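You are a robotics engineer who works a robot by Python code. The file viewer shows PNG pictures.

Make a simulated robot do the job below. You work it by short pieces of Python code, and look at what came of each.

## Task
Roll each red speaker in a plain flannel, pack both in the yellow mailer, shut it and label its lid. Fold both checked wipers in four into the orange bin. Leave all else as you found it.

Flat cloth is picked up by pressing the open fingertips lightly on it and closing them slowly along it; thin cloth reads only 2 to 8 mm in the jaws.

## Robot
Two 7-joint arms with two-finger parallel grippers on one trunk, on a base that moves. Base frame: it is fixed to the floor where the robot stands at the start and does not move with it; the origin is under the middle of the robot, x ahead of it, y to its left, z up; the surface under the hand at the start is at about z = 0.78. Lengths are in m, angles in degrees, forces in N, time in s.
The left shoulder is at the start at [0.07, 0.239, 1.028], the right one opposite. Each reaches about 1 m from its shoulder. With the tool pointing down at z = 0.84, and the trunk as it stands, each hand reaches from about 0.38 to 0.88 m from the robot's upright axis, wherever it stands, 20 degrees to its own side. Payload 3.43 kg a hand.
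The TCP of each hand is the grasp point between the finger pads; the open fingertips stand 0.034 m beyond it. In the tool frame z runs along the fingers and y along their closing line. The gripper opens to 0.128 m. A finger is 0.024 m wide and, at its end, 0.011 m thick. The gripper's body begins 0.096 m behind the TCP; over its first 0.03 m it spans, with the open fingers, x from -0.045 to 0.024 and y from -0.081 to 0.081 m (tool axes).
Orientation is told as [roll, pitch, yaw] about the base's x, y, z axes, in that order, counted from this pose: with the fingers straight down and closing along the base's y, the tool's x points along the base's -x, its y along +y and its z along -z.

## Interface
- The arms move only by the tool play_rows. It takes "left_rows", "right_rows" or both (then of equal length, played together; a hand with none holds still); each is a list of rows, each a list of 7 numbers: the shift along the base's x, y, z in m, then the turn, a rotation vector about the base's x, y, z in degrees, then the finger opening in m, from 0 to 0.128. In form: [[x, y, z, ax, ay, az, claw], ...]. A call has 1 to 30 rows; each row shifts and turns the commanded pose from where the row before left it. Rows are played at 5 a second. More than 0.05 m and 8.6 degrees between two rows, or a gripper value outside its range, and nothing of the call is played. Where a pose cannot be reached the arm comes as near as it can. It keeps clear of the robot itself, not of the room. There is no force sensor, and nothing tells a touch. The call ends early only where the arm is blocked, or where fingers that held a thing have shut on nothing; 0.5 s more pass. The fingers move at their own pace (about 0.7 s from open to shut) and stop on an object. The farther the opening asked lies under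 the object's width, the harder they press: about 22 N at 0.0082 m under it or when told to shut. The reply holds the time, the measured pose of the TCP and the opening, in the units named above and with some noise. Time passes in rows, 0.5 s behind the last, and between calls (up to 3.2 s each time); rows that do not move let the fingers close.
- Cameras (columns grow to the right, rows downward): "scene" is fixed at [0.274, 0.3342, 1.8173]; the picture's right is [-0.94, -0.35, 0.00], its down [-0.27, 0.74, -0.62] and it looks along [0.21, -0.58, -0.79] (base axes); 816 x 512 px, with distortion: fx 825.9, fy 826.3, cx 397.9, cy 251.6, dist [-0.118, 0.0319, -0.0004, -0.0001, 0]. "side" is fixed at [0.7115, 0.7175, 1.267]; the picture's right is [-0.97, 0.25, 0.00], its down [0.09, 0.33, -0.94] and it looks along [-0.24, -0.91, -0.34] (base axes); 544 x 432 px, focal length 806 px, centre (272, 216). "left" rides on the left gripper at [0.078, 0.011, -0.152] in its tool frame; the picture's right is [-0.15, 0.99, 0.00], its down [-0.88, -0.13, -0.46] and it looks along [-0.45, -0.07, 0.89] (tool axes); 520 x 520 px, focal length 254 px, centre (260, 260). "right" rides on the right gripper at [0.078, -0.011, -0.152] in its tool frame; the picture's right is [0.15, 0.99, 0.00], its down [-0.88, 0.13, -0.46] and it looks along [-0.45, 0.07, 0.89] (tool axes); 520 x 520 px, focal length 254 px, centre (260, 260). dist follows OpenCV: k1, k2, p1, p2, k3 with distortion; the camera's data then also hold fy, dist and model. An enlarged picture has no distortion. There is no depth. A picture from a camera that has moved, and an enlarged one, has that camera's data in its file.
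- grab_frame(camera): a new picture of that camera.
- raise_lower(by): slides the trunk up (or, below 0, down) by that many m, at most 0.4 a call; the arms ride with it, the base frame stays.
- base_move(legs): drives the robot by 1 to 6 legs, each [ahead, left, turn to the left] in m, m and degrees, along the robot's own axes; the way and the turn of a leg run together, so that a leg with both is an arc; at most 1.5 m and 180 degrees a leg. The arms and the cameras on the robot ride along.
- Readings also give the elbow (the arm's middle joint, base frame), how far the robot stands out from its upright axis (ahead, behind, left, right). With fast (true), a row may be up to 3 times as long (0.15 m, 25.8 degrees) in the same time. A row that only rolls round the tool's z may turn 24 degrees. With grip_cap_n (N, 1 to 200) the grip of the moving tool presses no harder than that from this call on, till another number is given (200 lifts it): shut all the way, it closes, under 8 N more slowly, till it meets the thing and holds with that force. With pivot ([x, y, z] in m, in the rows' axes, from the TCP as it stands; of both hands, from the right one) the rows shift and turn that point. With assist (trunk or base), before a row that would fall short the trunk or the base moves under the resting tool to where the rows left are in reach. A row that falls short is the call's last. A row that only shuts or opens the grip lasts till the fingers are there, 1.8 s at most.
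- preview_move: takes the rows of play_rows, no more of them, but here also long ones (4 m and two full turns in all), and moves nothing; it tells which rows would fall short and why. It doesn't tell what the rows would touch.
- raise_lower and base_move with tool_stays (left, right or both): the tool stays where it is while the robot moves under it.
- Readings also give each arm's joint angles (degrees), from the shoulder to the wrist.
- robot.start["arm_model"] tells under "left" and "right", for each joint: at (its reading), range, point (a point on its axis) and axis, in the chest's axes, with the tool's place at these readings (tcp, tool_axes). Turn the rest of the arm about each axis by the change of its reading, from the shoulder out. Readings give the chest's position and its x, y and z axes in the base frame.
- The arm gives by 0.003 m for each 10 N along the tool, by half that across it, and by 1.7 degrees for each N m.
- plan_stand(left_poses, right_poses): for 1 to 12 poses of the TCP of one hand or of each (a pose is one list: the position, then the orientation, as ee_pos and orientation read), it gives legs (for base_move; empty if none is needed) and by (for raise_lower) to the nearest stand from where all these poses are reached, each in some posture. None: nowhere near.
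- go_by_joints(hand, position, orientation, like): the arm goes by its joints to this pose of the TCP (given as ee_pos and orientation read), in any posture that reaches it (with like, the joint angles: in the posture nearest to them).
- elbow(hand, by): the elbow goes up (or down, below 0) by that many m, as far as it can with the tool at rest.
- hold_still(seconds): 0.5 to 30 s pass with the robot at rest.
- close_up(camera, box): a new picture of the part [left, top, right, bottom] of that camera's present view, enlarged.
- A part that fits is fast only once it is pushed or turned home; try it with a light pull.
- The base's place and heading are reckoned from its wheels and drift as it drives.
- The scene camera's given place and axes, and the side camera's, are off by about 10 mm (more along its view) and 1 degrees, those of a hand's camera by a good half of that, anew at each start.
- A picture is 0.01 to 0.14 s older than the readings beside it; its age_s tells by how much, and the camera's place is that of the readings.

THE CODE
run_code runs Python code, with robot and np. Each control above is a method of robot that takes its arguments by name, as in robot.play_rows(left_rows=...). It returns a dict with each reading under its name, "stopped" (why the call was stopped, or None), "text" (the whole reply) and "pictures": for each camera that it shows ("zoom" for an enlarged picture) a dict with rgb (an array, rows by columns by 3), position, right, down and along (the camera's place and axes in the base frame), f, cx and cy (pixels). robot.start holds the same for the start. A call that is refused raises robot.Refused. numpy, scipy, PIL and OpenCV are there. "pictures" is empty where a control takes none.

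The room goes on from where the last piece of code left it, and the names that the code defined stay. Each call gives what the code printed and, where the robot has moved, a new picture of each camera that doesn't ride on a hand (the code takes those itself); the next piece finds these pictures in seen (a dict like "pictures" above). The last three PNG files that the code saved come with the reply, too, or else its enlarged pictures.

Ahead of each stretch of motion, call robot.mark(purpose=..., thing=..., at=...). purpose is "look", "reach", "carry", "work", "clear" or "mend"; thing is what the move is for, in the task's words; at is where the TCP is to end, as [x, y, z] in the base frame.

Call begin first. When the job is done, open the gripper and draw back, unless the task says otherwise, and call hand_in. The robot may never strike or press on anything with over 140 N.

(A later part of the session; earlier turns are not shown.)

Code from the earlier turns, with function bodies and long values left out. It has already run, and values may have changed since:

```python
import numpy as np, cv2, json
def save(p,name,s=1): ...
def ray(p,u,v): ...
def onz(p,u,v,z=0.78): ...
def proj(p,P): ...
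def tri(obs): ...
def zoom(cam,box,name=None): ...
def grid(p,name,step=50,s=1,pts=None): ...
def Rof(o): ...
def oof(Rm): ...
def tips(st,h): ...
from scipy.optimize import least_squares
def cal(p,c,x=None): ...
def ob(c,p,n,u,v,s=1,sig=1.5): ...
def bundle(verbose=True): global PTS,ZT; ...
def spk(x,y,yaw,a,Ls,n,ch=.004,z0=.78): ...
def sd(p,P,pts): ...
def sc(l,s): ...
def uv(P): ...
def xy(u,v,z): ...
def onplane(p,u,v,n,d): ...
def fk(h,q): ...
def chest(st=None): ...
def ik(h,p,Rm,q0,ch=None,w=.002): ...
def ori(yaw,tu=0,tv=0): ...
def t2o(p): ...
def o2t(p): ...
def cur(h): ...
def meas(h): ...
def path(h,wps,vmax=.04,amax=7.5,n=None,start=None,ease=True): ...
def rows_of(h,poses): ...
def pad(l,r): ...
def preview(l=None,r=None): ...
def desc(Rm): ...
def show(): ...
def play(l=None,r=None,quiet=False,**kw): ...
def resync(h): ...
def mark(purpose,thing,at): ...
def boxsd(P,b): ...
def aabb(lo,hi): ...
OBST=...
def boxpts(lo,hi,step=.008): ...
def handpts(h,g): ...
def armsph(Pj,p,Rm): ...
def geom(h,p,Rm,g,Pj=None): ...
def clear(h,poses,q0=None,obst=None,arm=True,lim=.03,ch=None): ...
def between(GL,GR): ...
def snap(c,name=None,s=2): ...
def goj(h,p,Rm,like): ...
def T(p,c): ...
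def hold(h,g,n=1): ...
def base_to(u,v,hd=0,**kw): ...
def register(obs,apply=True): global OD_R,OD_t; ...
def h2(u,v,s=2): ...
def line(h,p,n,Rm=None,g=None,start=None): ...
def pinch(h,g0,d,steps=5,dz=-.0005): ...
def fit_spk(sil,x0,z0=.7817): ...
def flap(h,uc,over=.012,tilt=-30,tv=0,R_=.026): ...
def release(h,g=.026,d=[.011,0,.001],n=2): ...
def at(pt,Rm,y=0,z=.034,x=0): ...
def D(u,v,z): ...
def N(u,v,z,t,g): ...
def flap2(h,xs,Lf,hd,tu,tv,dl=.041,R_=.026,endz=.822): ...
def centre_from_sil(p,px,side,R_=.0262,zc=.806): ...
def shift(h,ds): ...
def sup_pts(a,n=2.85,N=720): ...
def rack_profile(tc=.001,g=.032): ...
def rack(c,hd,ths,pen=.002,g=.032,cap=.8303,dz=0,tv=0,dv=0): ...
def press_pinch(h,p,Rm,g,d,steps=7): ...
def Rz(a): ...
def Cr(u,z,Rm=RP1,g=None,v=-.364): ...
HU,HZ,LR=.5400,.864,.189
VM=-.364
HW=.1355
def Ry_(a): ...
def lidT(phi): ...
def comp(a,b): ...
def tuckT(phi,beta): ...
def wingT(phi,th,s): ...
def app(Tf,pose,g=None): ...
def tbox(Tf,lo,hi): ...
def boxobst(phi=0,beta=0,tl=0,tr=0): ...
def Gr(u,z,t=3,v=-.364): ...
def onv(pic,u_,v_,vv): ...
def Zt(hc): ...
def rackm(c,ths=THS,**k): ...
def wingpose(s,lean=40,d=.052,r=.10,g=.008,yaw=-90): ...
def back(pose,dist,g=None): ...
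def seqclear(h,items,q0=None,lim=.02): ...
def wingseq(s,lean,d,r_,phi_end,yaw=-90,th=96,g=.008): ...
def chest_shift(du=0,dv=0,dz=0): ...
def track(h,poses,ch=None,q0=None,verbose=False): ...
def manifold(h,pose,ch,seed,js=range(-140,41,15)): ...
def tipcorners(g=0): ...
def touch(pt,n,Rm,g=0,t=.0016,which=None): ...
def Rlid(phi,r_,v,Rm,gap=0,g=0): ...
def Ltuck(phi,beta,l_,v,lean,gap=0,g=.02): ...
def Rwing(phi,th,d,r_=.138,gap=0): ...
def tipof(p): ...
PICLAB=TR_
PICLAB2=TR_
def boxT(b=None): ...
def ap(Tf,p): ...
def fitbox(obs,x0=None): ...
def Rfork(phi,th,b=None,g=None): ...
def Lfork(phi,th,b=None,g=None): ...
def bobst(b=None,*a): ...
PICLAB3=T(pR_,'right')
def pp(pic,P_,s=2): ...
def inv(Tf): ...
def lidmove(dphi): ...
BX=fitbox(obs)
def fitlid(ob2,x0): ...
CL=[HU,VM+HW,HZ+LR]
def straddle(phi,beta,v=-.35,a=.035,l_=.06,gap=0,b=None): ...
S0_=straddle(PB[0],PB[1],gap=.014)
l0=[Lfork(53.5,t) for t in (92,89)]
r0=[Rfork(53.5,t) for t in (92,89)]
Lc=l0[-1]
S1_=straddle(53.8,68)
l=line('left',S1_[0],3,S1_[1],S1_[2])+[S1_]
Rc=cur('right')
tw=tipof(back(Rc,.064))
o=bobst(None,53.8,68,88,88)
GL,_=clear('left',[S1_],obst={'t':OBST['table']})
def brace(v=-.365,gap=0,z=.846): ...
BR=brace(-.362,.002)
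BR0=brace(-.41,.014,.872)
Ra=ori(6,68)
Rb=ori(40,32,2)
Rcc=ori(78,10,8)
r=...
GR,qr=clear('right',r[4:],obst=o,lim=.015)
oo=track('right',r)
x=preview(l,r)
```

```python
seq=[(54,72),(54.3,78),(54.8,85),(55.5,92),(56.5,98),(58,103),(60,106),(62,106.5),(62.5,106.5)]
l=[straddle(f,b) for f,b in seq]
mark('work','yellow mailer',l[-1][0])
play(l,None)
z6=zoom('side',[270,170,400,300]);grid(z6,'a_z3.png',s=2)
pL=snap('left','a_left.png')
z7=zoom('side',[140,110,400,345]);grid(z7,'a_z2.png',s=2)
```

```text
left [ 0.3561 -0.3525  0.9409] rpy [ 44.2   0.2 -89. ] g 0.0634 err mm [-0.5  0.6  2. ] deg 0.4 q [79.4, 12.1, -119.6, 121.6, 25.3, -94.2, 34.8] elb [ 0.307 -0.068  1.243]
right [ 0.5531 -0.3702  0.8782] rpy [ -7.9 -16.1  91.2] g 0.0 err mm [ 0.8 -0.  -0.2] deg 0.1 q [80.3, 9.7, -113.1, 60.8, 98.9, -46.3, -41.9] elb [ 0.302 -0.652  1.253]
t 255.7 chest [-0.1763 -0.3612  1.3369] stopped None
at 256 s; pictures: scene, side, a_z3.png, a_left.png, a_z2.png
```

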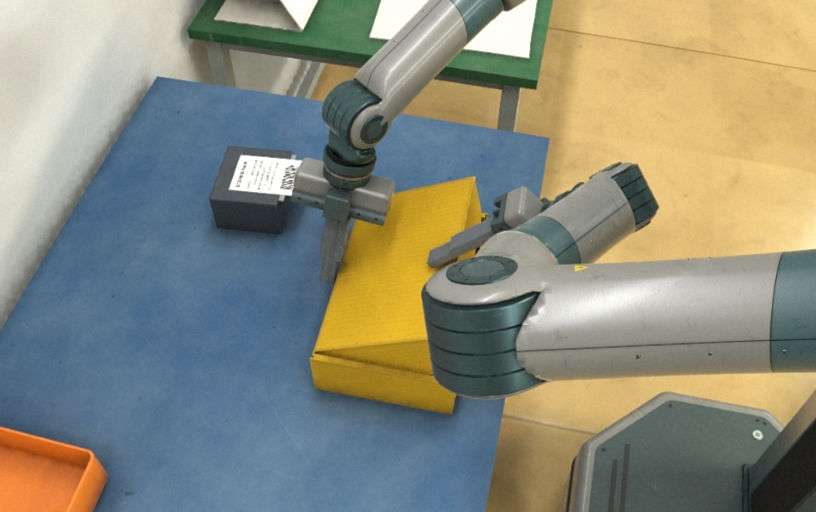

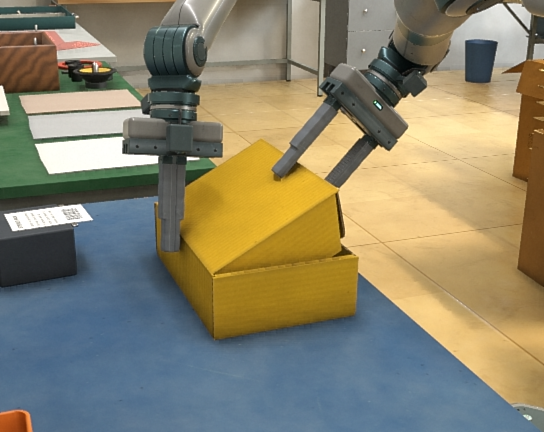

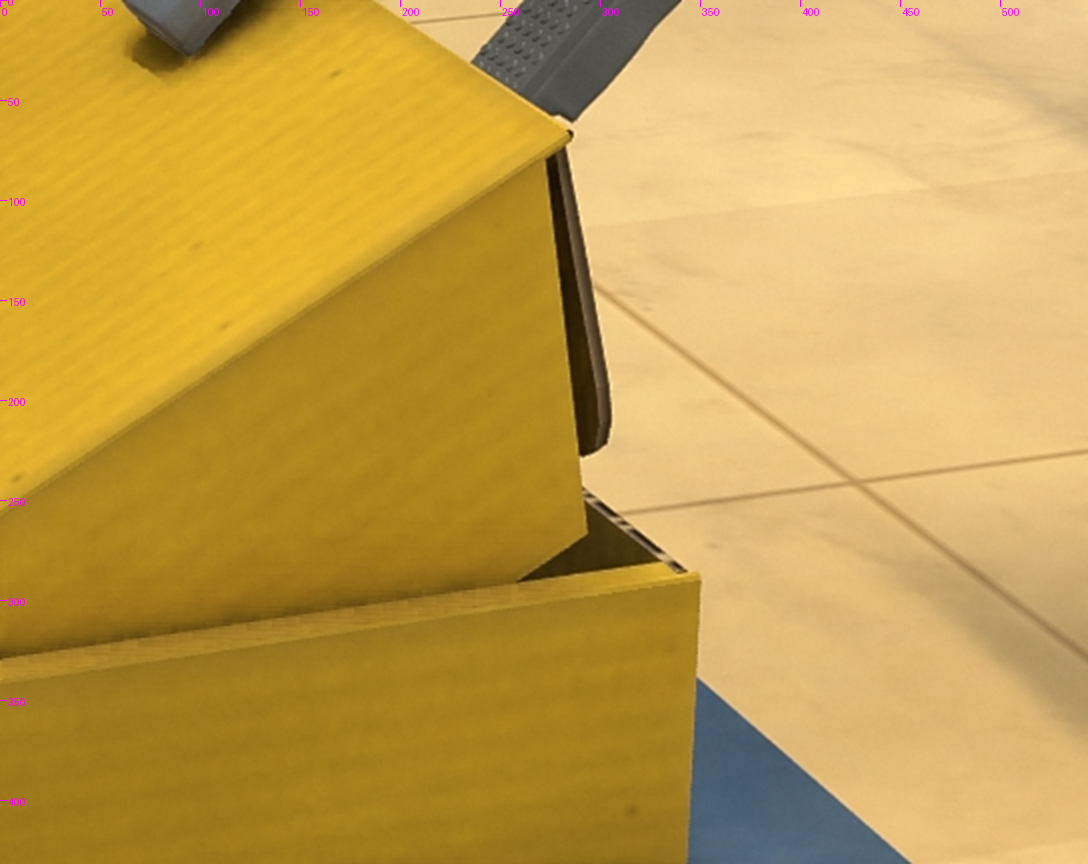

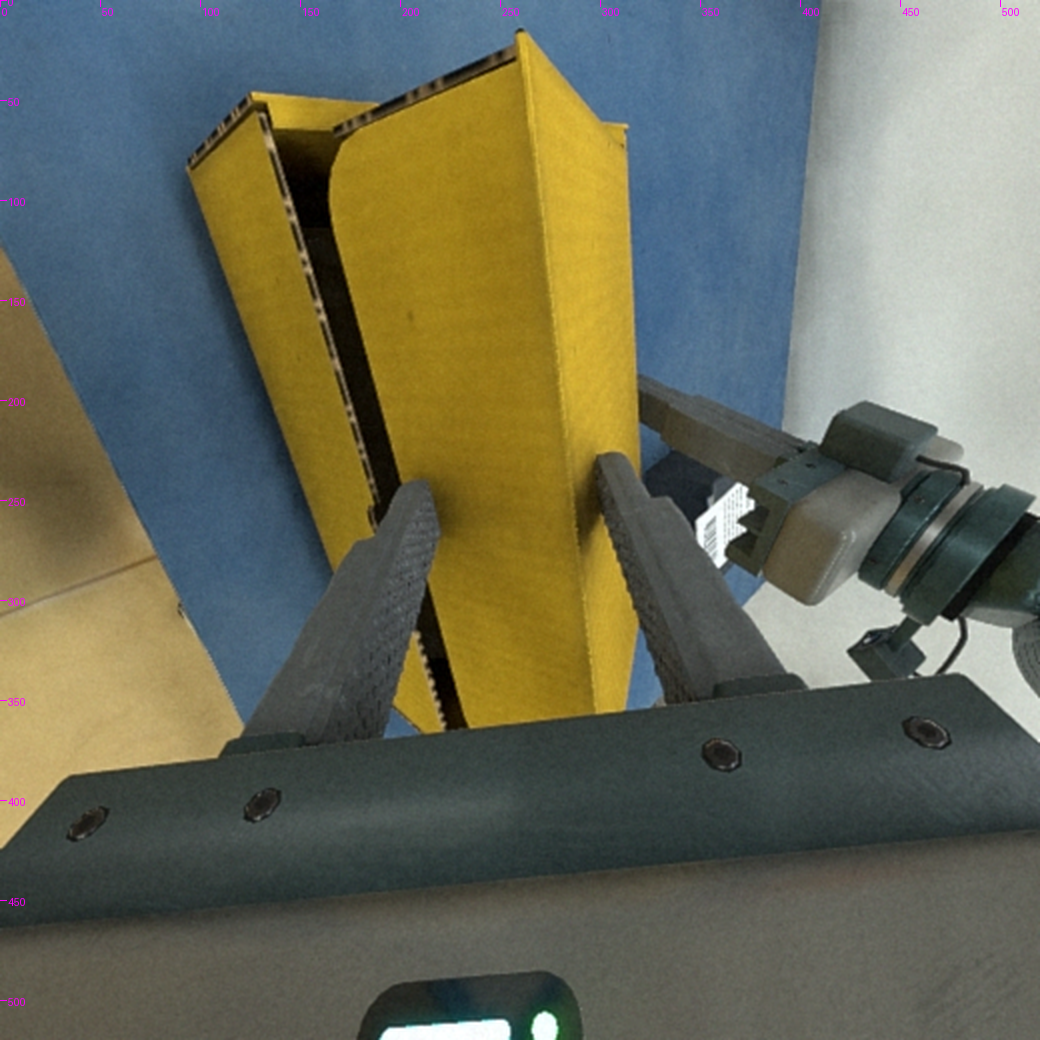

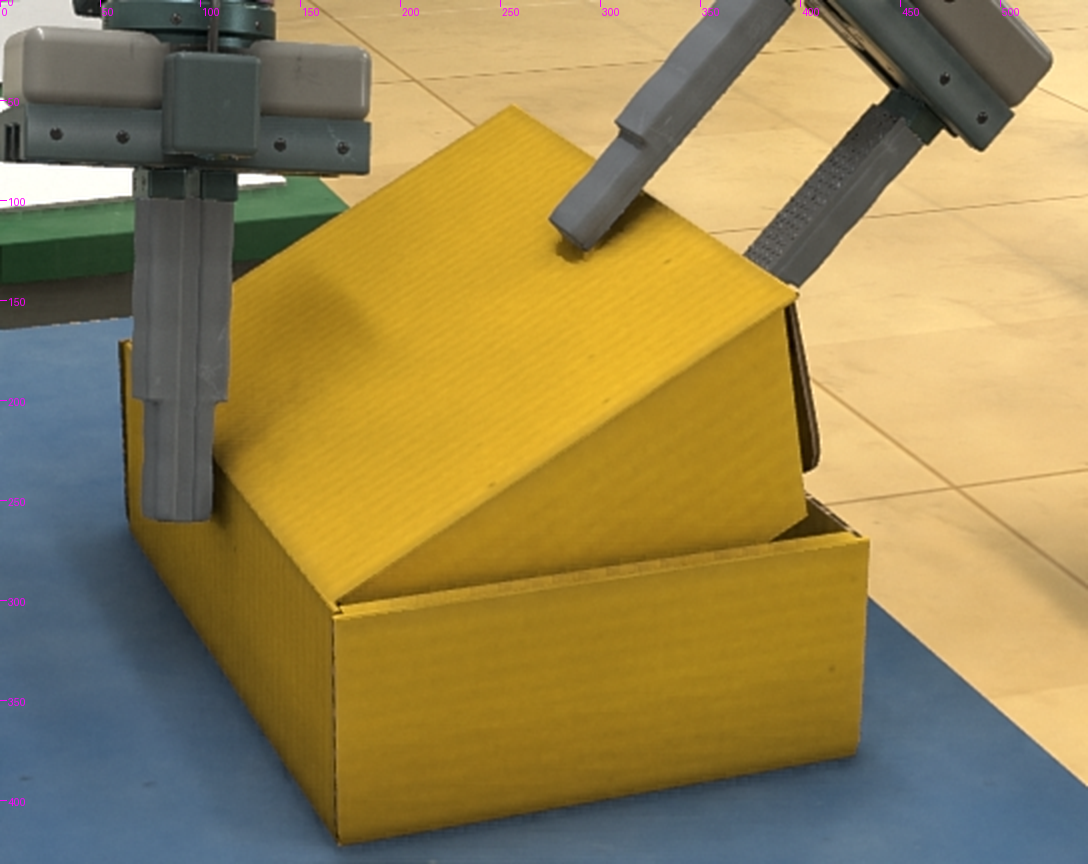

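```python
Z6=T(z6,'side');TL_=T(pL,'left')
print('crease L',tri([(Z6,571/2,134/2),(TL_,521/2,32/2)]))
print('tuck side end',tri([(Z6,604/2,405/2),(TL_,340/2,132/2)]))
print('wall corner',tri([(Z6,700/2,575/2),(TL_,252/2,93/2)]),ap(boxT(),[.346,-.2145,.864]).round(4))
def linefit(pic,px,f,x0):
    "fit parameters so that pixels lie on the projected 3D line f(x)->(A,B)"
    def r(x):
        A_,B_=[np.array(proj(pic,q)).ravel() for q in f(x)];d=(B_-A_)/np.linalg.norm(B_-A_)
        return [(a/2-A_[0])*d[1]-(b/2-A_[1])*d[0] for a,b in px]
    return least_squares(r,x0)
for ph in (61.5,62,62.5):
  for Lt in (.072,.076,.08):
    s=linefit(TL_,[(336,235),(365,355),(398,480),(445,650),(468,727)],lambda x:[ap(comp(boxT(),tuckT(ph,x[0])),[HU+.0016,vv,HZ+LR+Lt]) for vv in(-.27,-.45)],[106])
    Tf=comp(boxT(),tuckT(ph,s.x[0]));print(ph,Lt,s.x.round(1),np.abs(s.fun).max().round(1),ap(tuckT(ph,s.x[0]),[HU+.0016,0,HZ+LR+Lt]).round(4),pp(Z6,ap(Tf,[HU,VM+HW-.002,HZ+LR+.055])),pp(Z6,ap(Tf,CL)))
```

```text
crease L (array([ 0.3685, -0.2285,  0.9543]), [0.001, 0.001])
tuck side end (array([ 0.3547, -0.2333,  0.8956]), [0.001, 0.001])
wall corner (array([ 0.3435, -0.2158,  0.8663]), [0.0013, 0.0013]) [ 0.3417 -0.2179  0.864 ]
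61.5 0.072 [101.] 2.9 [0.3507 0.     0.886 ] [616.0, 376.0] [554.0, 128.0]
61.5 0.076 [103.9] 2.9 [0.3532 0.     0.881 ] [603.0, 381.0] [554.0, 128.0]
61.5 0.08 [106.4] 2.9 [0.3556 0.     0.8763] [592.0, 385.0] [554.0, 128.0]
62 0.072 [102.] 2.9 [0.3517 0.     0.884 ] [613.0, 385.0] [557.0, 135.0]
62 0.076 [104.8] 2.9 [0.3542 0.     0.8791] [600.0, 390.0] [557.0, 135.0]
62 0.08 [107.2] 2.9 [0.3566 0.     0.8744] [590.0, 394.0] [557.0, 135.0]
62.5 0.072 [103.] 2.9 [0.3528 0.     0.882 ] [609.0, 394.0] [561.0, 142.0]
62.5 0.076 [105.6] 2.9 [0.3552 0.     0.8772] [598.0, 399.0] [561.0, 142.0]
62.5 0.08 [107.9] 2.9 [0.3575 0.     0.8727] [588.0, 402.0] [561.0, 142.0]
at 256 s; pictures: none, as the robot has not moved
```

```python
seq=[(64,107.5,.058),(66,108,.053),(68,108,.047),(70,107,.041),(71.5,106,.037)]
l=[straddle(f,b,l_=q_) for f,b,q_ in seq]
GL,_=clear('left',l,obst={k:v for k,v in bobst().items() if k in('front',)})
mark('work','yellow mailer',l[-1][0])
play(l,None)
z6=zoom('side',[270,170,400,300]);grid(z6,'a_z3.png',s=2)
pL=snap('left','a_left.png')
```

```text
left n 5 {('fing', 'front'): (0.0165, 4)} ikerr 0.0 q [  80.   13. -117.  119.   33.  -88.   31.]
left [ 0.353  -0.3526  0.9306] rpy [ 36.9   0.1 -88.9] g 0.0456 err mm [-1.3  0.5  2.5] deg 0.5 q [79.5, 13.7, -116.9, 119.8, 32.2, -88.7, 31.1] elb [ 0.307 -0.057  1.246]
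right [ 0.5529 -0.3703  0.8783] rpy [ -7.9 -16.1  91.2] g 0.0 err mm [ 0.6 -0.1 -0.1] deg 0.1 q [80.3, 9.6, -113.0, 60.7, 98.9, -46.4, -42.0] elb [ 0.302 -0.652  1.253]
t 257.2 chest [-0.1768 -0.3611  1.3369] stopped None
at 257 s; pictures: scene, side, a_z3.png, a_left.png
```

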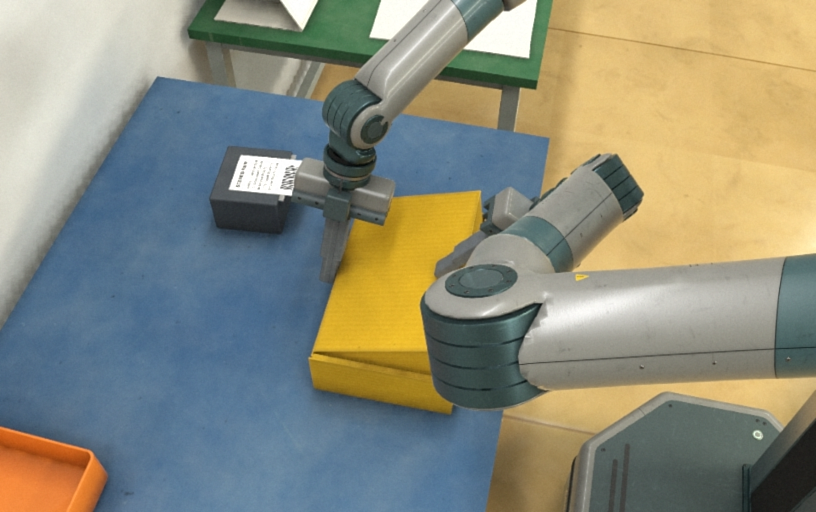

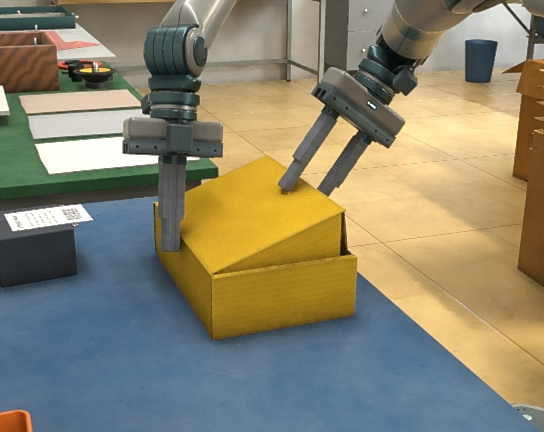

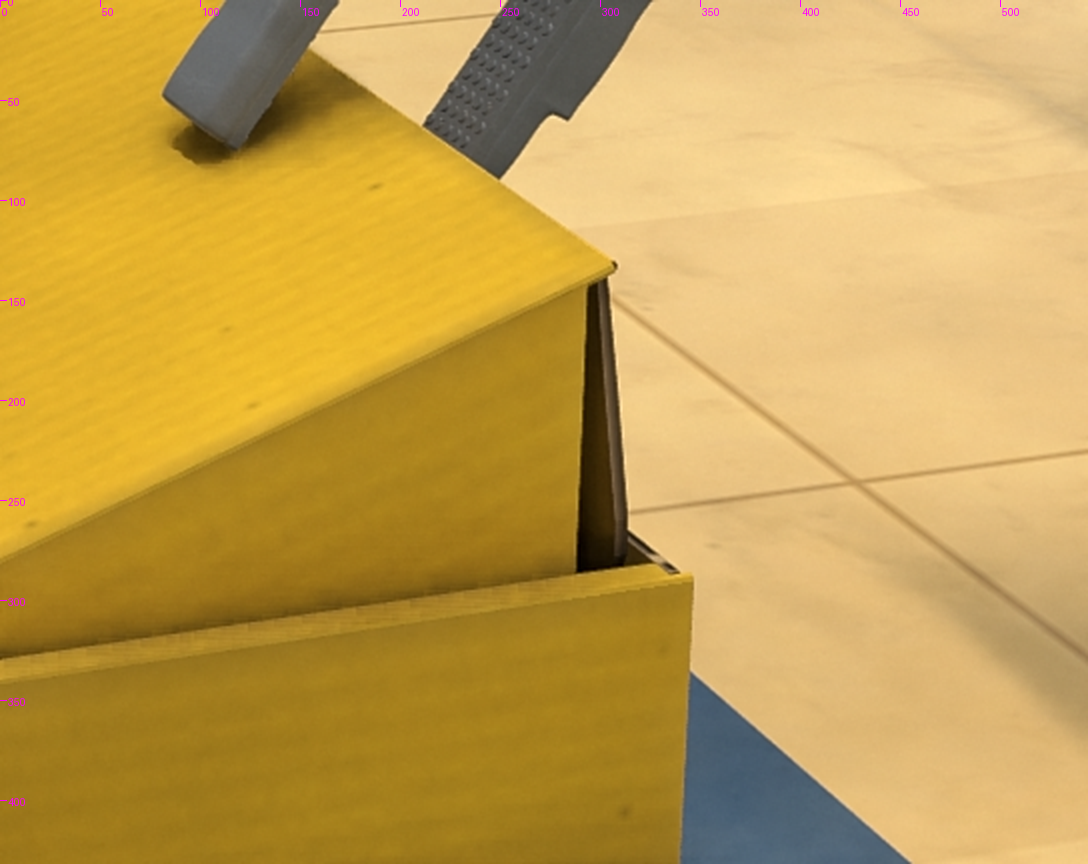

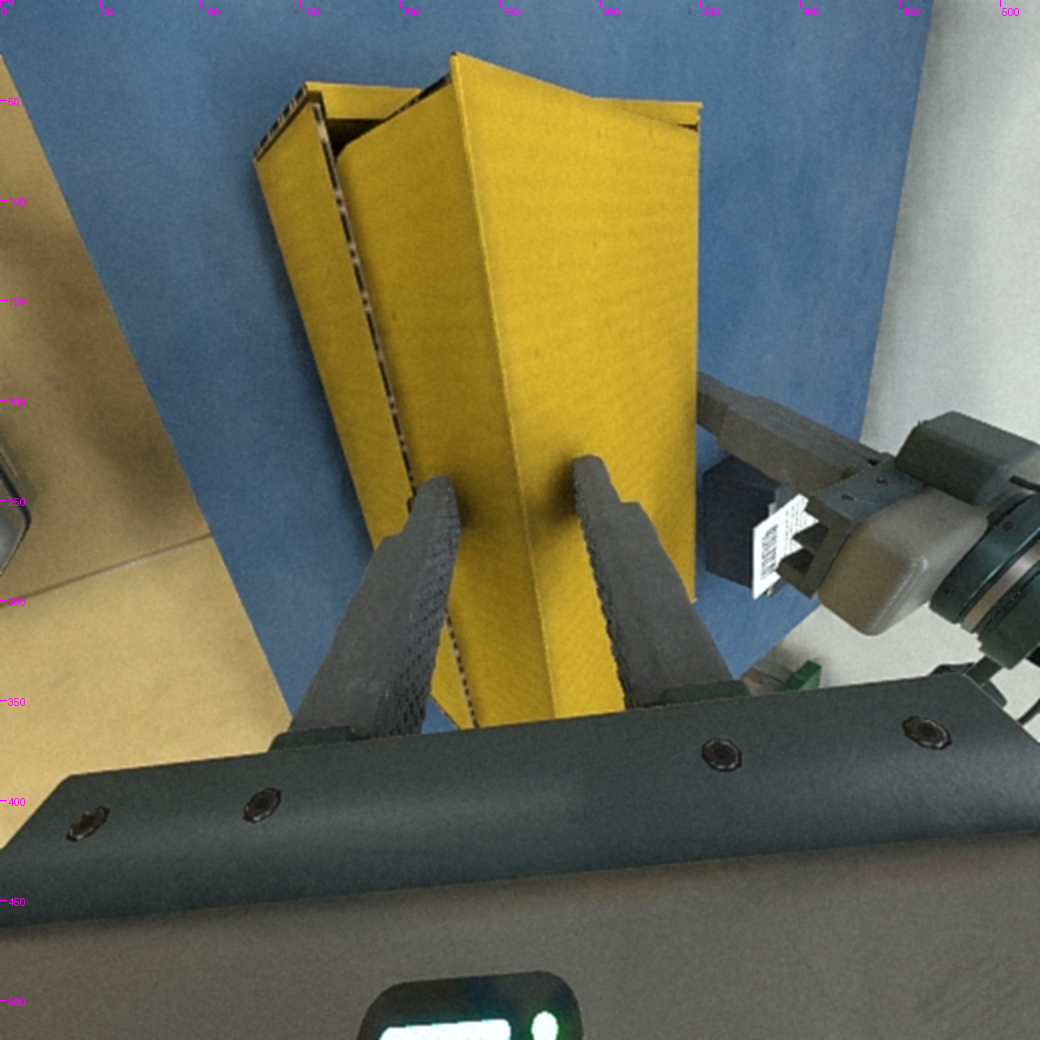

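```python
BX[0]+=.002
def lidpress(phi,lean,g,a=.035,v=-.35,dz=0):
    p1=ap(comp(boxT(),lidT(phi)),[HU+.0016,v,HZ+LR-a]);Rm=boxT()[0]@ori(-90,lean)
    return (at(p1+[0,0,dz],Rm,y=g/2),Rm,g)
seq=[(73.5,32,.05),(77,26,.054),(81,20,.057),(85,15,.058),(88,12,.058),(90,11,.058),(91.3,11,.058),(91.3,11,.058)]
l=[lidpress(*x_) for x_ in seq]
GL,_=clear('left',l,obst={k:v for k,v in bobst().items() if k in('front',)});GR,_=clear('right',[cur('right')],obst={'t':OBST['table']});between(GL,GR)
mark('work','yellow mailer',l[-1][0])
play(l,None,grip_cap_n=200)
z7=zoom('side',[140,150,400,345]);grid(z7,'a_z2.png',s=2)
pL=snap('left','a_left.png')
```

```text
left n 8 {('fing', 'front'): (0.0121, 2)} ikerr 0.0 q [  78.   16. -110.  105.   61.  -73.   10.]
right n 1 {} ikerr 0.0 q [  80.    9. -113.   60.   99.  -47.  -43.]
hand to hand (0.0739, 5, 'body', 'body')
left [ 0.3514 -0.3526  0.8925] rpy [ 11.2  -0.2 -89. ] g 0.0573 err mm [-0.2  0.6  2.6] deg 0.4 q [79.7, 16.5, -111.4, 106.8, 60.6, -71.8, 11.2] elb [ 0.304 -0.039  1.25 ]
right [ 0.5531 -0.3703  0.8784] rpy [ -8.  -16.1  91.2] g 0.0 err mm [ 0.8 -0.1  0. ] deg 0.1 q [80.4, 9.7, -113.1, 60.9, 98.9, -46.3, -41.8] elb [ 0.302 -0.652  1.253]
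t 259.1 chest [-0.1763 -0.361   1.3366] stopped None
at 259 s; pictures: scene, side, a_z2.png, a_left.png
```

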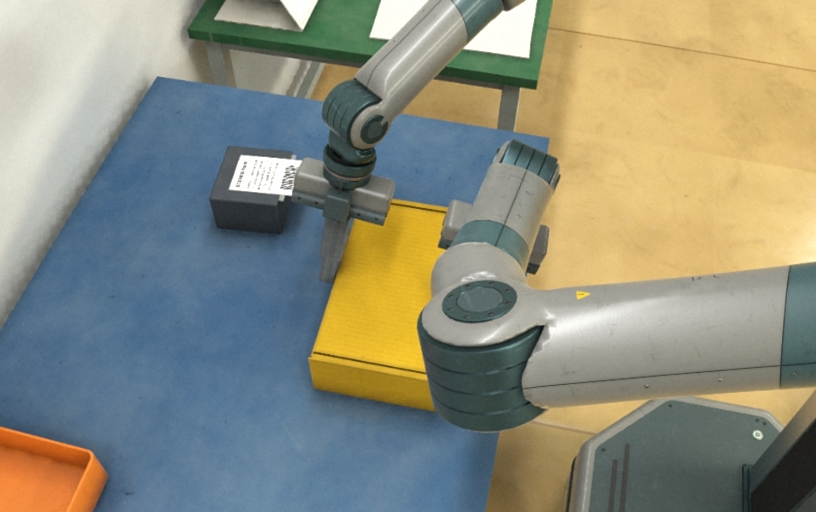

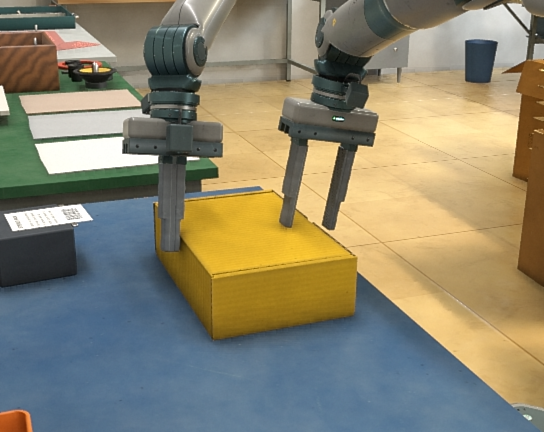

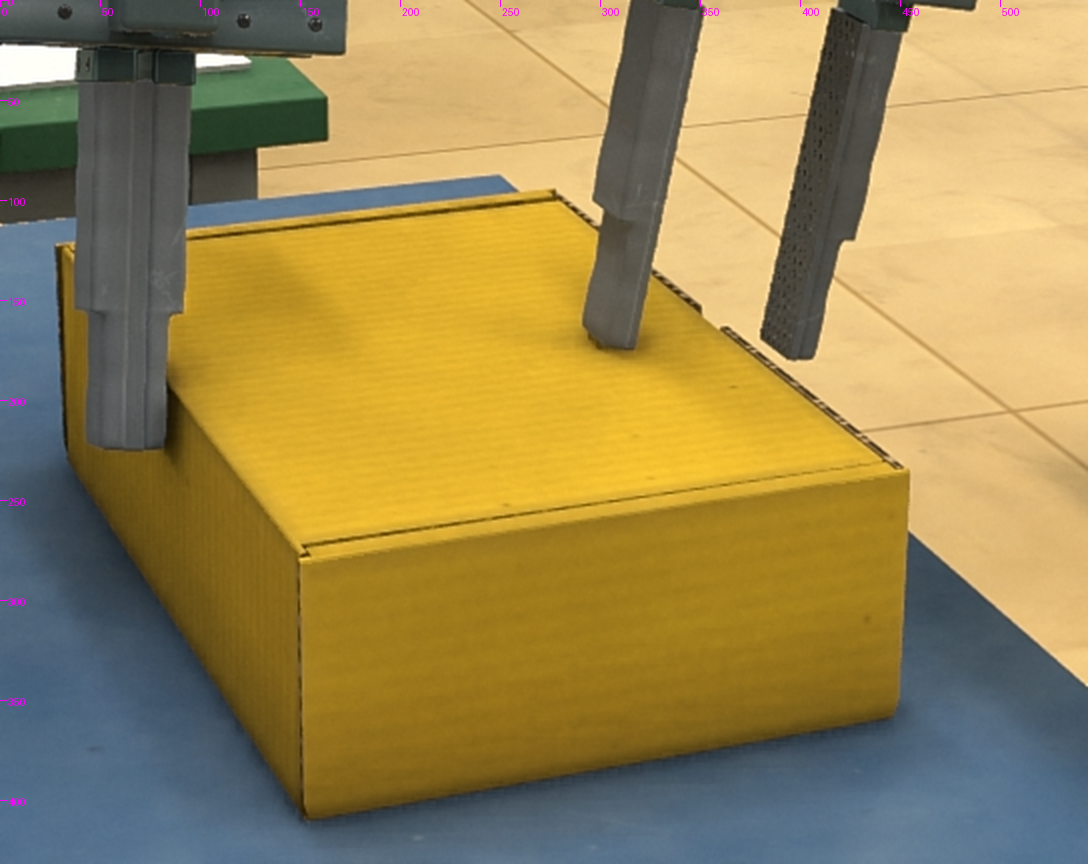

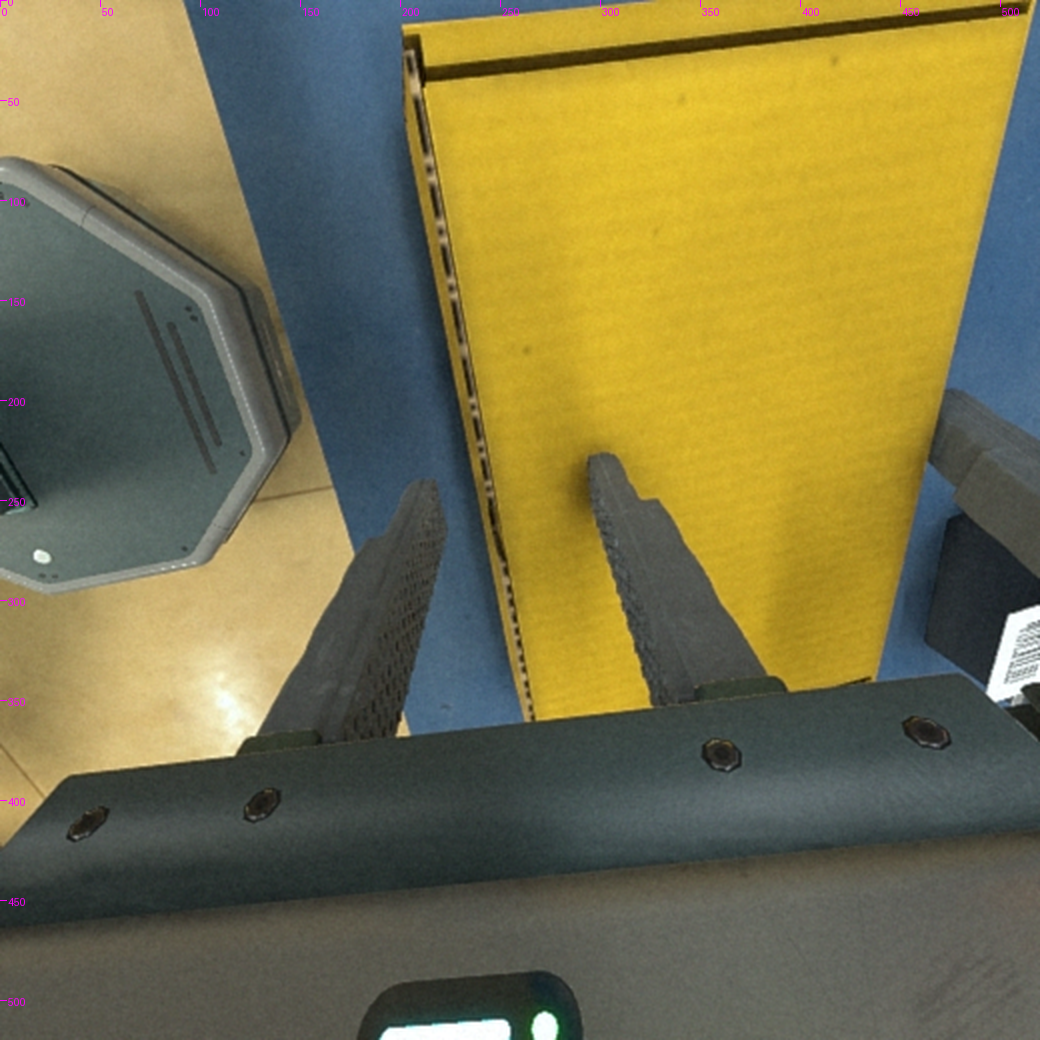

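```python
mark('clear','yellow mailer',cur('left')[0]+[0,0,.018])
l=shift('left',[(0,0,.004,.058),(0,0,.011,.058),(0,0,.018,.058)]) if False else [(cur('left')[0]+[0,0,d],cur('left')[1],.058) for d in (.004,.011,.018)]
play(l,None)
z7=zoom('side',[140,150,400,345]);grid(z7,'a_z2.png',s=2)
zc_=zoom('scene',[200,135,330,245]);grid(zc_,'a_z.png',s=1.5)
z8=zoom('side',[0,190,110,295]);grid(z8,'a_z3.png',s=2)
```

```text
left [ 0.3512 -0.3527  0.9092] rpy [ 11.   -0.2 -89. ] g 0.0571 err mm [-0.4  0.5  1.3] deg 0.3 q [81.0, 16.9, -110.4, 108.2, 62.1, -72.9, 11.2] elb [ 0.305 -0.036  1.26 ]
right [ 0.5533 -0.3703  0.8782] rpy [ -7.9 -16.1  91.2] g 0.0 err mm [ 1.  -0.1 -0.2] deg 0.1 q [80.4, 9.7, -113.1, 60.9, 98.9, -46.3, -41.8] elb [ 0.302 -0.652  1.253]
t 260.3 chest [-0.1758 -0.3612  1.3366] stopped None
at 260 s; pictures: scene, side, a_z2.png, a_z.png, a_z3.png
```

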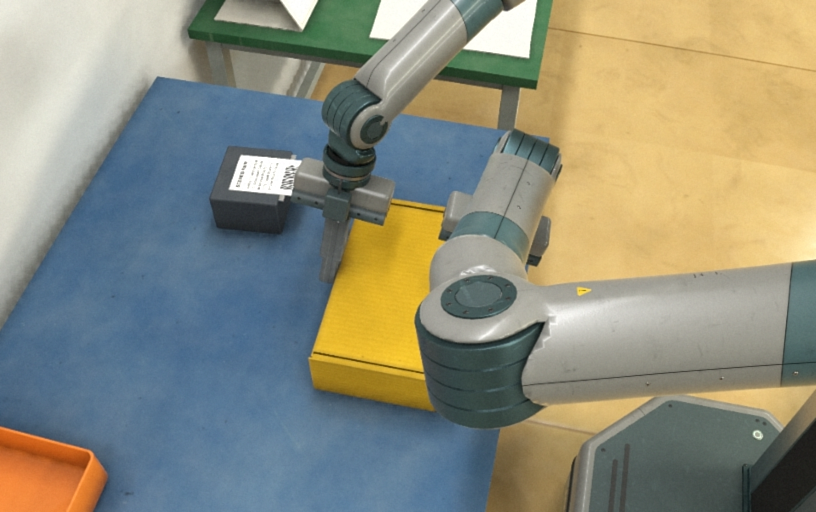

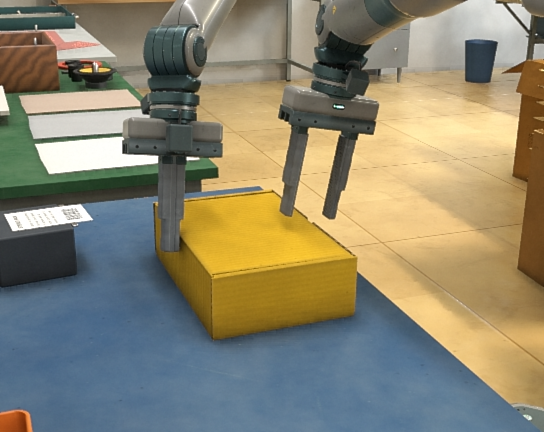

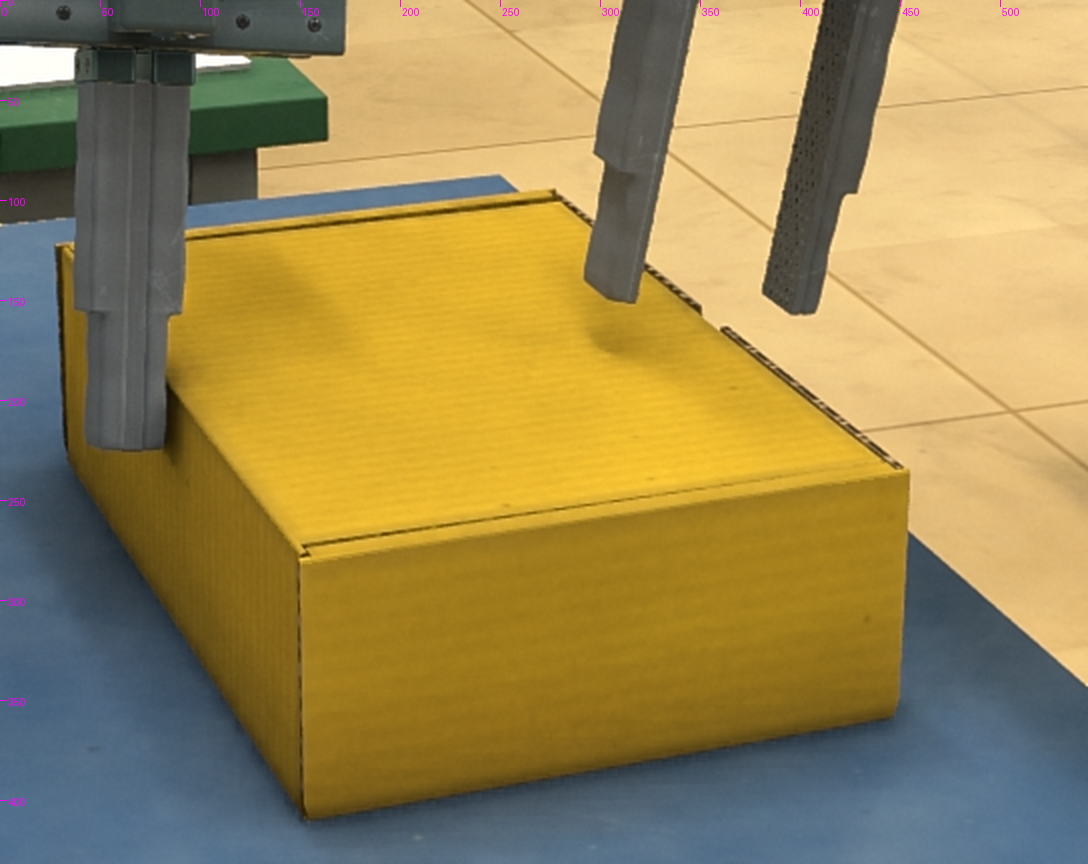

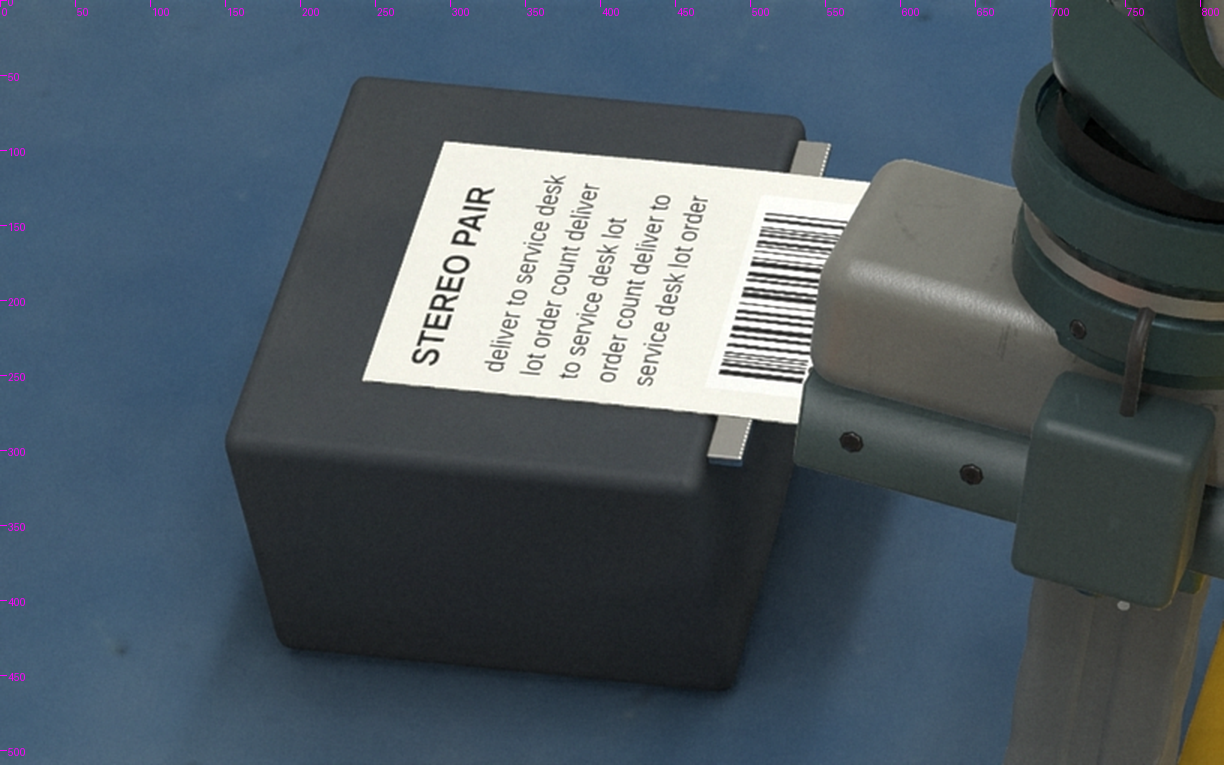

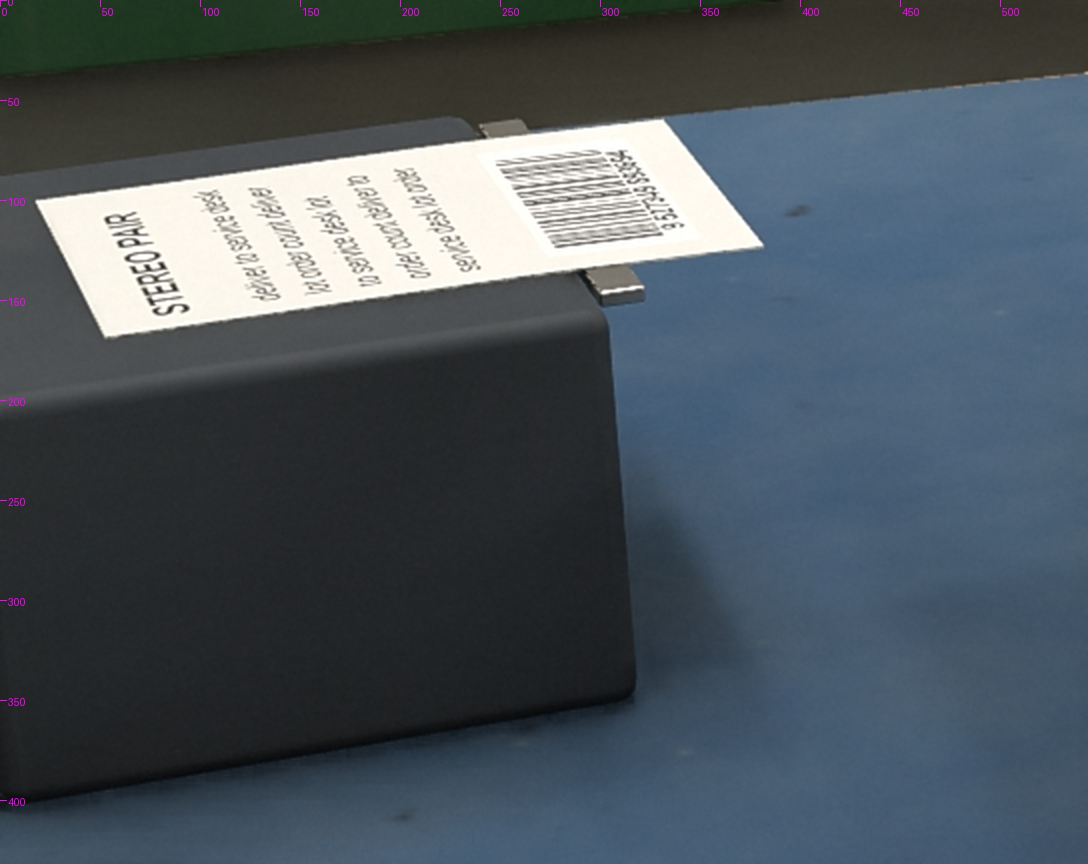

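```python
Z8=T(z8,'side');Zc=T(zc_,'scene');Z7=T(z7,'side')
O={'lab0':[(Z8,36/2,200/2),(Zc,446/1.5,142/1.5),(PICLAB,835/2,469/2),(PICLAB2,845/2,583/2),(PICLAB3,262/2,336/2)],
'lab1':[(Z8,106/2,338/2),(Zc,363/1.5,380/1.5),(PICLAB,868/2,345/2),(PICLAB2,862/2,478/2),(PICLAB3,301/2,394/2)],
'lab2':[(Z8,663/2,120/2),(PICLAB,655/2,452/2),(PICLAB2,691/2,575/2),(PICLAB3,368/2,321/2)],
'lab3':[(Z8,764/2,246/2),(PICLAB,675/2,330/2),(PICLAB2,702/2,468/2),(PICLAB3,396/2,385/2)],
'lipR':[(Z8,525/2,121/2),(Zc,831/1.5,143/1.5)],'lipL':[(Z8,644/2,287/2),(Zc,742/1.5,458/1.5)]}
LB={}
for k,v in O.items():
    LB[k],e=tri(v);print(k,LB[k].round(4),e)
obs=[(Z7,[.541,-.2145,.7805],305,819),(Z7,[.346,-.2145,.7805],897,714),(Z7,[.346,-.2145,.864],909,469),(Z7,[.541,-.513,.864],56,245),(Z7,[.346,-.513,.864],555,190)]
BX=fitbox(obs)
print(OBST['disp'])
```

```text
lab0 [ 0.76   -0.5612  0.8516] [0.0008, 0.003, 0.0023, 0.0022, 0.0021]
lab1 [ 0.753  -0.4852  0.8511] [0.0016, 0.0024, 0.0017, 0.0017, 0.0009]
lab2 [ 0.6446 -0.572   0.8518] [0.0012, 0.0009, 0.001, 0.0023]
lab3 [ 0.6379 -0.4954  0.8523] [0.0004, 0.0011, 0.0003, 0.0009]
lipR [ 0.671  -0.5764  0.8527] [0.0004, 0.0004]
lipL [ 0.6613 -0.4782  0.8528] [0.0001, 0.0001]
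box [-0.0037 -0.      1.3067] res [ 1. -1. -0.  2.  1.  2. -0. -3. -1. -1.]
(array([ 0.72  , -0.5225,  0.818 ]), array([0.08  , 0.0625, 0.038 ]), array([[1., 0., 0.],
       [0., 1., 0.],
       [0., 0., 1.]]))
at 260 s; pictures: none, as the robot has not moved
```

```python
le=(LB['lab2']+LB['lab3'])/2;lf=(LB['lab0']+LB['lab1'])/2;LYAW=np.degrees(np.arctan2(*(lf-le)[[1,0]]));le[2]=.8525
ax=np.array([np.cos(np.radians(LYAW)),np.sin(np.radians(LYAW)),0]);print(le,LYAW)
REL=16;RL=Rz(LYAW+REL)@ori(90,90);PIN=(at(le+ax*.017,RL),RL,.022)
def labelpose(edge,yaw,pitch):
    "tool pose that puts the label's pinched edge at edge, its axis at yaw, its far end down by pitch"
    A_=Rz(yaw)@Ry_(pitch)@Rz(-LYAW);return (A_@(PIN[0]-le)+edge,A_@PIN[1],0.0)
LC=ap(boxT(),[.4455,VM,.8645]);print('lid centre',LC)
ex=boxT()[0][:,0]
PLC=labelpose(LC-ex*.057+[0,0,.019],BX[2],9)
o=bobst(None,90,90,90,90);o['disp']=(np.array([.729,-.522,.816]),np.array([.058,.055,.036]),Rz(LYAW))
c0=cur('right')
for dz in (-.08,-.14,-.2):
    ch=chest_shift(0,0,dz)
    seq=path('right',[(c0[0]+[.01,-.03,.06],c0[1],.01),(back(PIN,.05)[0]+[0,-.02,.1],Rz(15)@ori(90,60),.02),back(PIN,.05),PIN,(PIN[0]+[0,0,.06],PIN[1],0),(PLC[0]+[0,0,.04],PLC[1],0),PLC,back(PLC,.04)],vmax=.05,amax=8.4)
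    oo=track('right',seq,ch);print(dz,[(round(x[0]),x[1]) for x in oo[::2]],max(x[2] for x in oo).round(1),oo[-1][3].round(0))
    G,q=clear('right',[back(PIN,.05),PIN,PLC,back(PLC,.04)],q0=oo[len(oo)//2][3],obst=o,ch=ch,lim=.02)
```

```text
[ 0.6413 -0.5337  0.8525] 5.2048954957943305
lid centre [ 0.4449 -0.3661  0.8645]
-0.08 [(36, 3), (36, 3), (32, 3), (30, 3), (33, 3), (38, 3), (41, 4), (47, 4), (58, 4), (57, 2), (60, 2), (56, 4), (43, 4), (30, 4), (22, 4), (21, 4), (23, 4)] 0.0 [ 40.  31. -98. 124. -45. -79.   2.]
right n 4 {('fing', 'front'): (0.0084, 2), ('fing', 'disp'): (0.0101, 1), ('fing', 'lid'): (0.003, 2), ('fing', 'tuck'): (0.0079, 2), ('body', 'table'): (0.0085, 0)} ikerr 0.0 q [ 39.  31. -96. 124. -45. -78.   1.]
-0.14 [(37, 3), (38, 3), (34, 3), (32, 3), (33, 3), (37, 3), (37, 4), (41, 4), (49, 4), (60, 4), (55, 4), (49, 4), (36, 4), (23, 4), (15, 4), (14, 4), (15, 4)] 0.0 [ 47.  30. -99. 132. -39. -85.  -2.]
right n 4 {('fing', 'front'): (0.0084, 2), ('fing', 'disp'): (0.0101, 1), ('fing', 'lid'): (0.003, 2), ('fing', 'tuck'): (0.0079, 2), ('body', 'table'): (0.0085, 0)} ikerr 0.0 q [ 43.  31. -94. 132. -39. -83.  -5.]
-0.2 [(38, 2), (40, 3), (37, 3), (34, 3), (34, 3), (36, 3), (34, 4), (36, 4), (43, 4), (52, 4), (49, 4), (43, 4), (30, 4), (17, 4), (9, 4), (8, 4), (8, 4)] 0.0 [ 55.  29. -99. 139. -31. -93.  -4.]
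right n 4 {('fing', 'front'): (0.0084, 2), ('fing', 'disp'): (0.0101, 1), ('fing', 'lid'): (0.003, 2), ('fing', 'tuck'): (0.0079, 2), ('body', 'table'): (0.0085, 0)} ikerr 0.0 q [ 50.  29. -93. 139. -32. -90.  -9.]
at 260 s; pictures: none, as the robot has not moved
```

```python
pre=back(PIN,.035)
r=path('right',[(c0[0]+[.012,-.01,.035],c0[1],.004),([0.575,-0.50,0.945],Rz(10)@ori(90,38,6),.016),(pre[0]+[0,-.008,.035],Rz(LYAW+REL)@ori(90,76),.024),(pre[0],pre[1],.024)],vmax=.035,amax=7)
GR,q=clear('right',r,obst=o,lim=.025)
RLp=boxT()[0]@ori(-90,0,-8)
WAITL=(np.array([0.46,-0.25,0.96]),RLp,.058)
l=path('left',[(cur('left')[0]+[.005,.02,.025],None,.058),WAITL],n=10)
GL,ql=clear('left',l,obst=o,lim=.025);between(GL,GR)
rest=[PIN,(PIN[0]+[0,0,.06],PIN[1],0),(PLC[0]+[0,0,.04],PLC[1],0),PLC,back(PLC,.04)]
oo=track('right',r+path('right',rest,start=r[-1]));print([(round(x[0]),round(x[3][5])) for x in oo[::2]],len(r))
x=preview(l,r+rest)
```

```text
right n 15 {('fing', 'rear'): (0.01, 0), ('fing', 'lid'): (0.0117, 0), ('body', 'table'): (0.0085, 14), ('arm', 'table'): (0.0206, 14)} ikerr 0.0 q [ 42.  30. -84.  63. -91. -38.  65.]
left n 10 {('fing', 'front'): (0.0199, 0), ('fing', 'lid'): (0.0234, 0), ('fing', 'tuck'): (0.0231, 0)} ikerr 0.0 q [  84.   30. -103.   90.   88.  -67.  -27.]
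hand to hand (0.0806, 0, 'body', 'body')
[(33, -48), (31, -42), (29, -39), (34, -40), (43, -36), (58, -28), (58, -27), (53, -38), (49, -36), (55, -32), (57, -36), (47, -48), (37, -59), (32, -66), (37, -64), (32, -67)] 15
every row is in reach
at 260 s; pictures: scene, side
```

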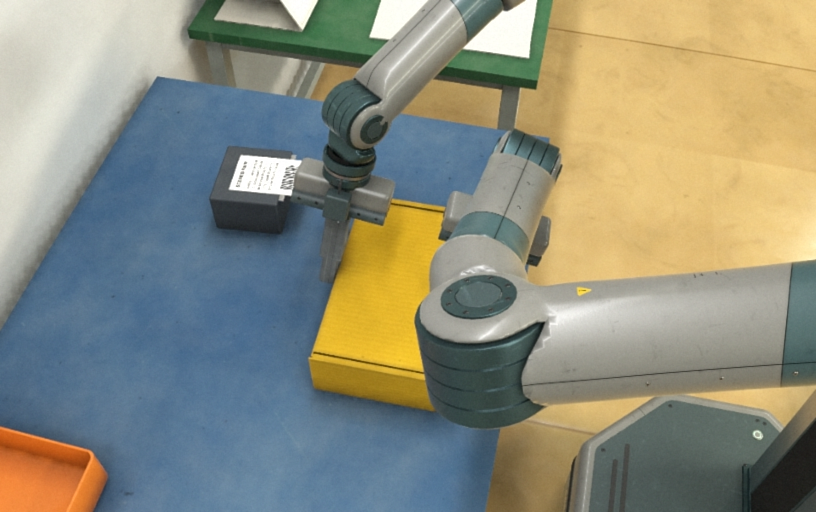

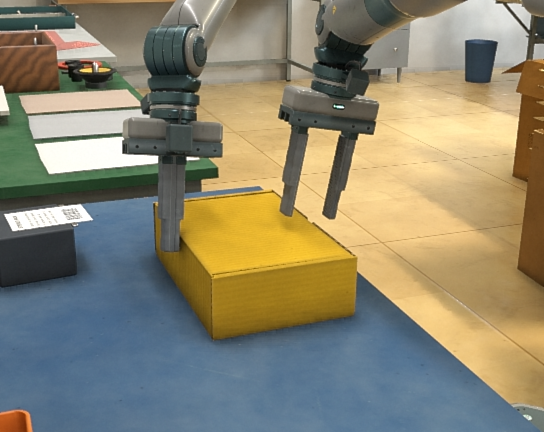

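```python
RL=Rz(LYAW+REL)@ori(90,87.5);PIN=(at(le+ax*.017+[0,0,.0025],RL),RL,.024)
pre=back(PIN,.035)
r=path('right',[(c0[0]+[.012,-.01,.035],c0[1],.004),([0.575,-0.50,0.945],Rz(10)@ori(90,38,6),.016),(pre[0]+[0,-.008,.035],Rz(LYAW+REL)@ori(90,74),.024),(pre[0],pre[1],.024)],vmax=.035,amax=6.5)
GR,q=clear('right',r,obst=o,lim=.02)
mark('reach','label',PIN[0])
play(l,r)
pR_=snap('right','a_right.png')
z8=zoom('side',[30,170,180,290]);grid(z8,'a_z3.png',s=2)
```

```text
right n 16 {('fing', 'rear'): (0.0097, 0), ('fing', 'lid'): (0.0115, 0), ('body', 'table'): (0.0183, 15)} ikerr 0.0 q [ 42.  31. -80.  66. -88. -33.  60.]
left [ 0.4596 -0.2501  0.9609] rpy [  0.1  -8.  -88.9] g 0.0571 err mm [-0.4 -0.1  0.9] deg 0.3 q [84.7, 30.0, -103.6, 91.1, 88.3, -66.6, -26.7] elb [0.28  0.057 1.294]
right [ 0.5945 -0.5568  0.8582] rpy [-87.6  -0.2 111.1] g 0.0227 err mm [0.6 0.3 0.2] deg 0.3 q [40.6, 31.4, -78.2, 67.2, -88.3, -32.1, 58.6] elb [ 0.133 -0.802  1.051]
t 264.7 chest [-0.1766 -0.3616  1.3365] stopped None
at 265 s; pictures: scene, side, a_right.png, a_z3.png
```

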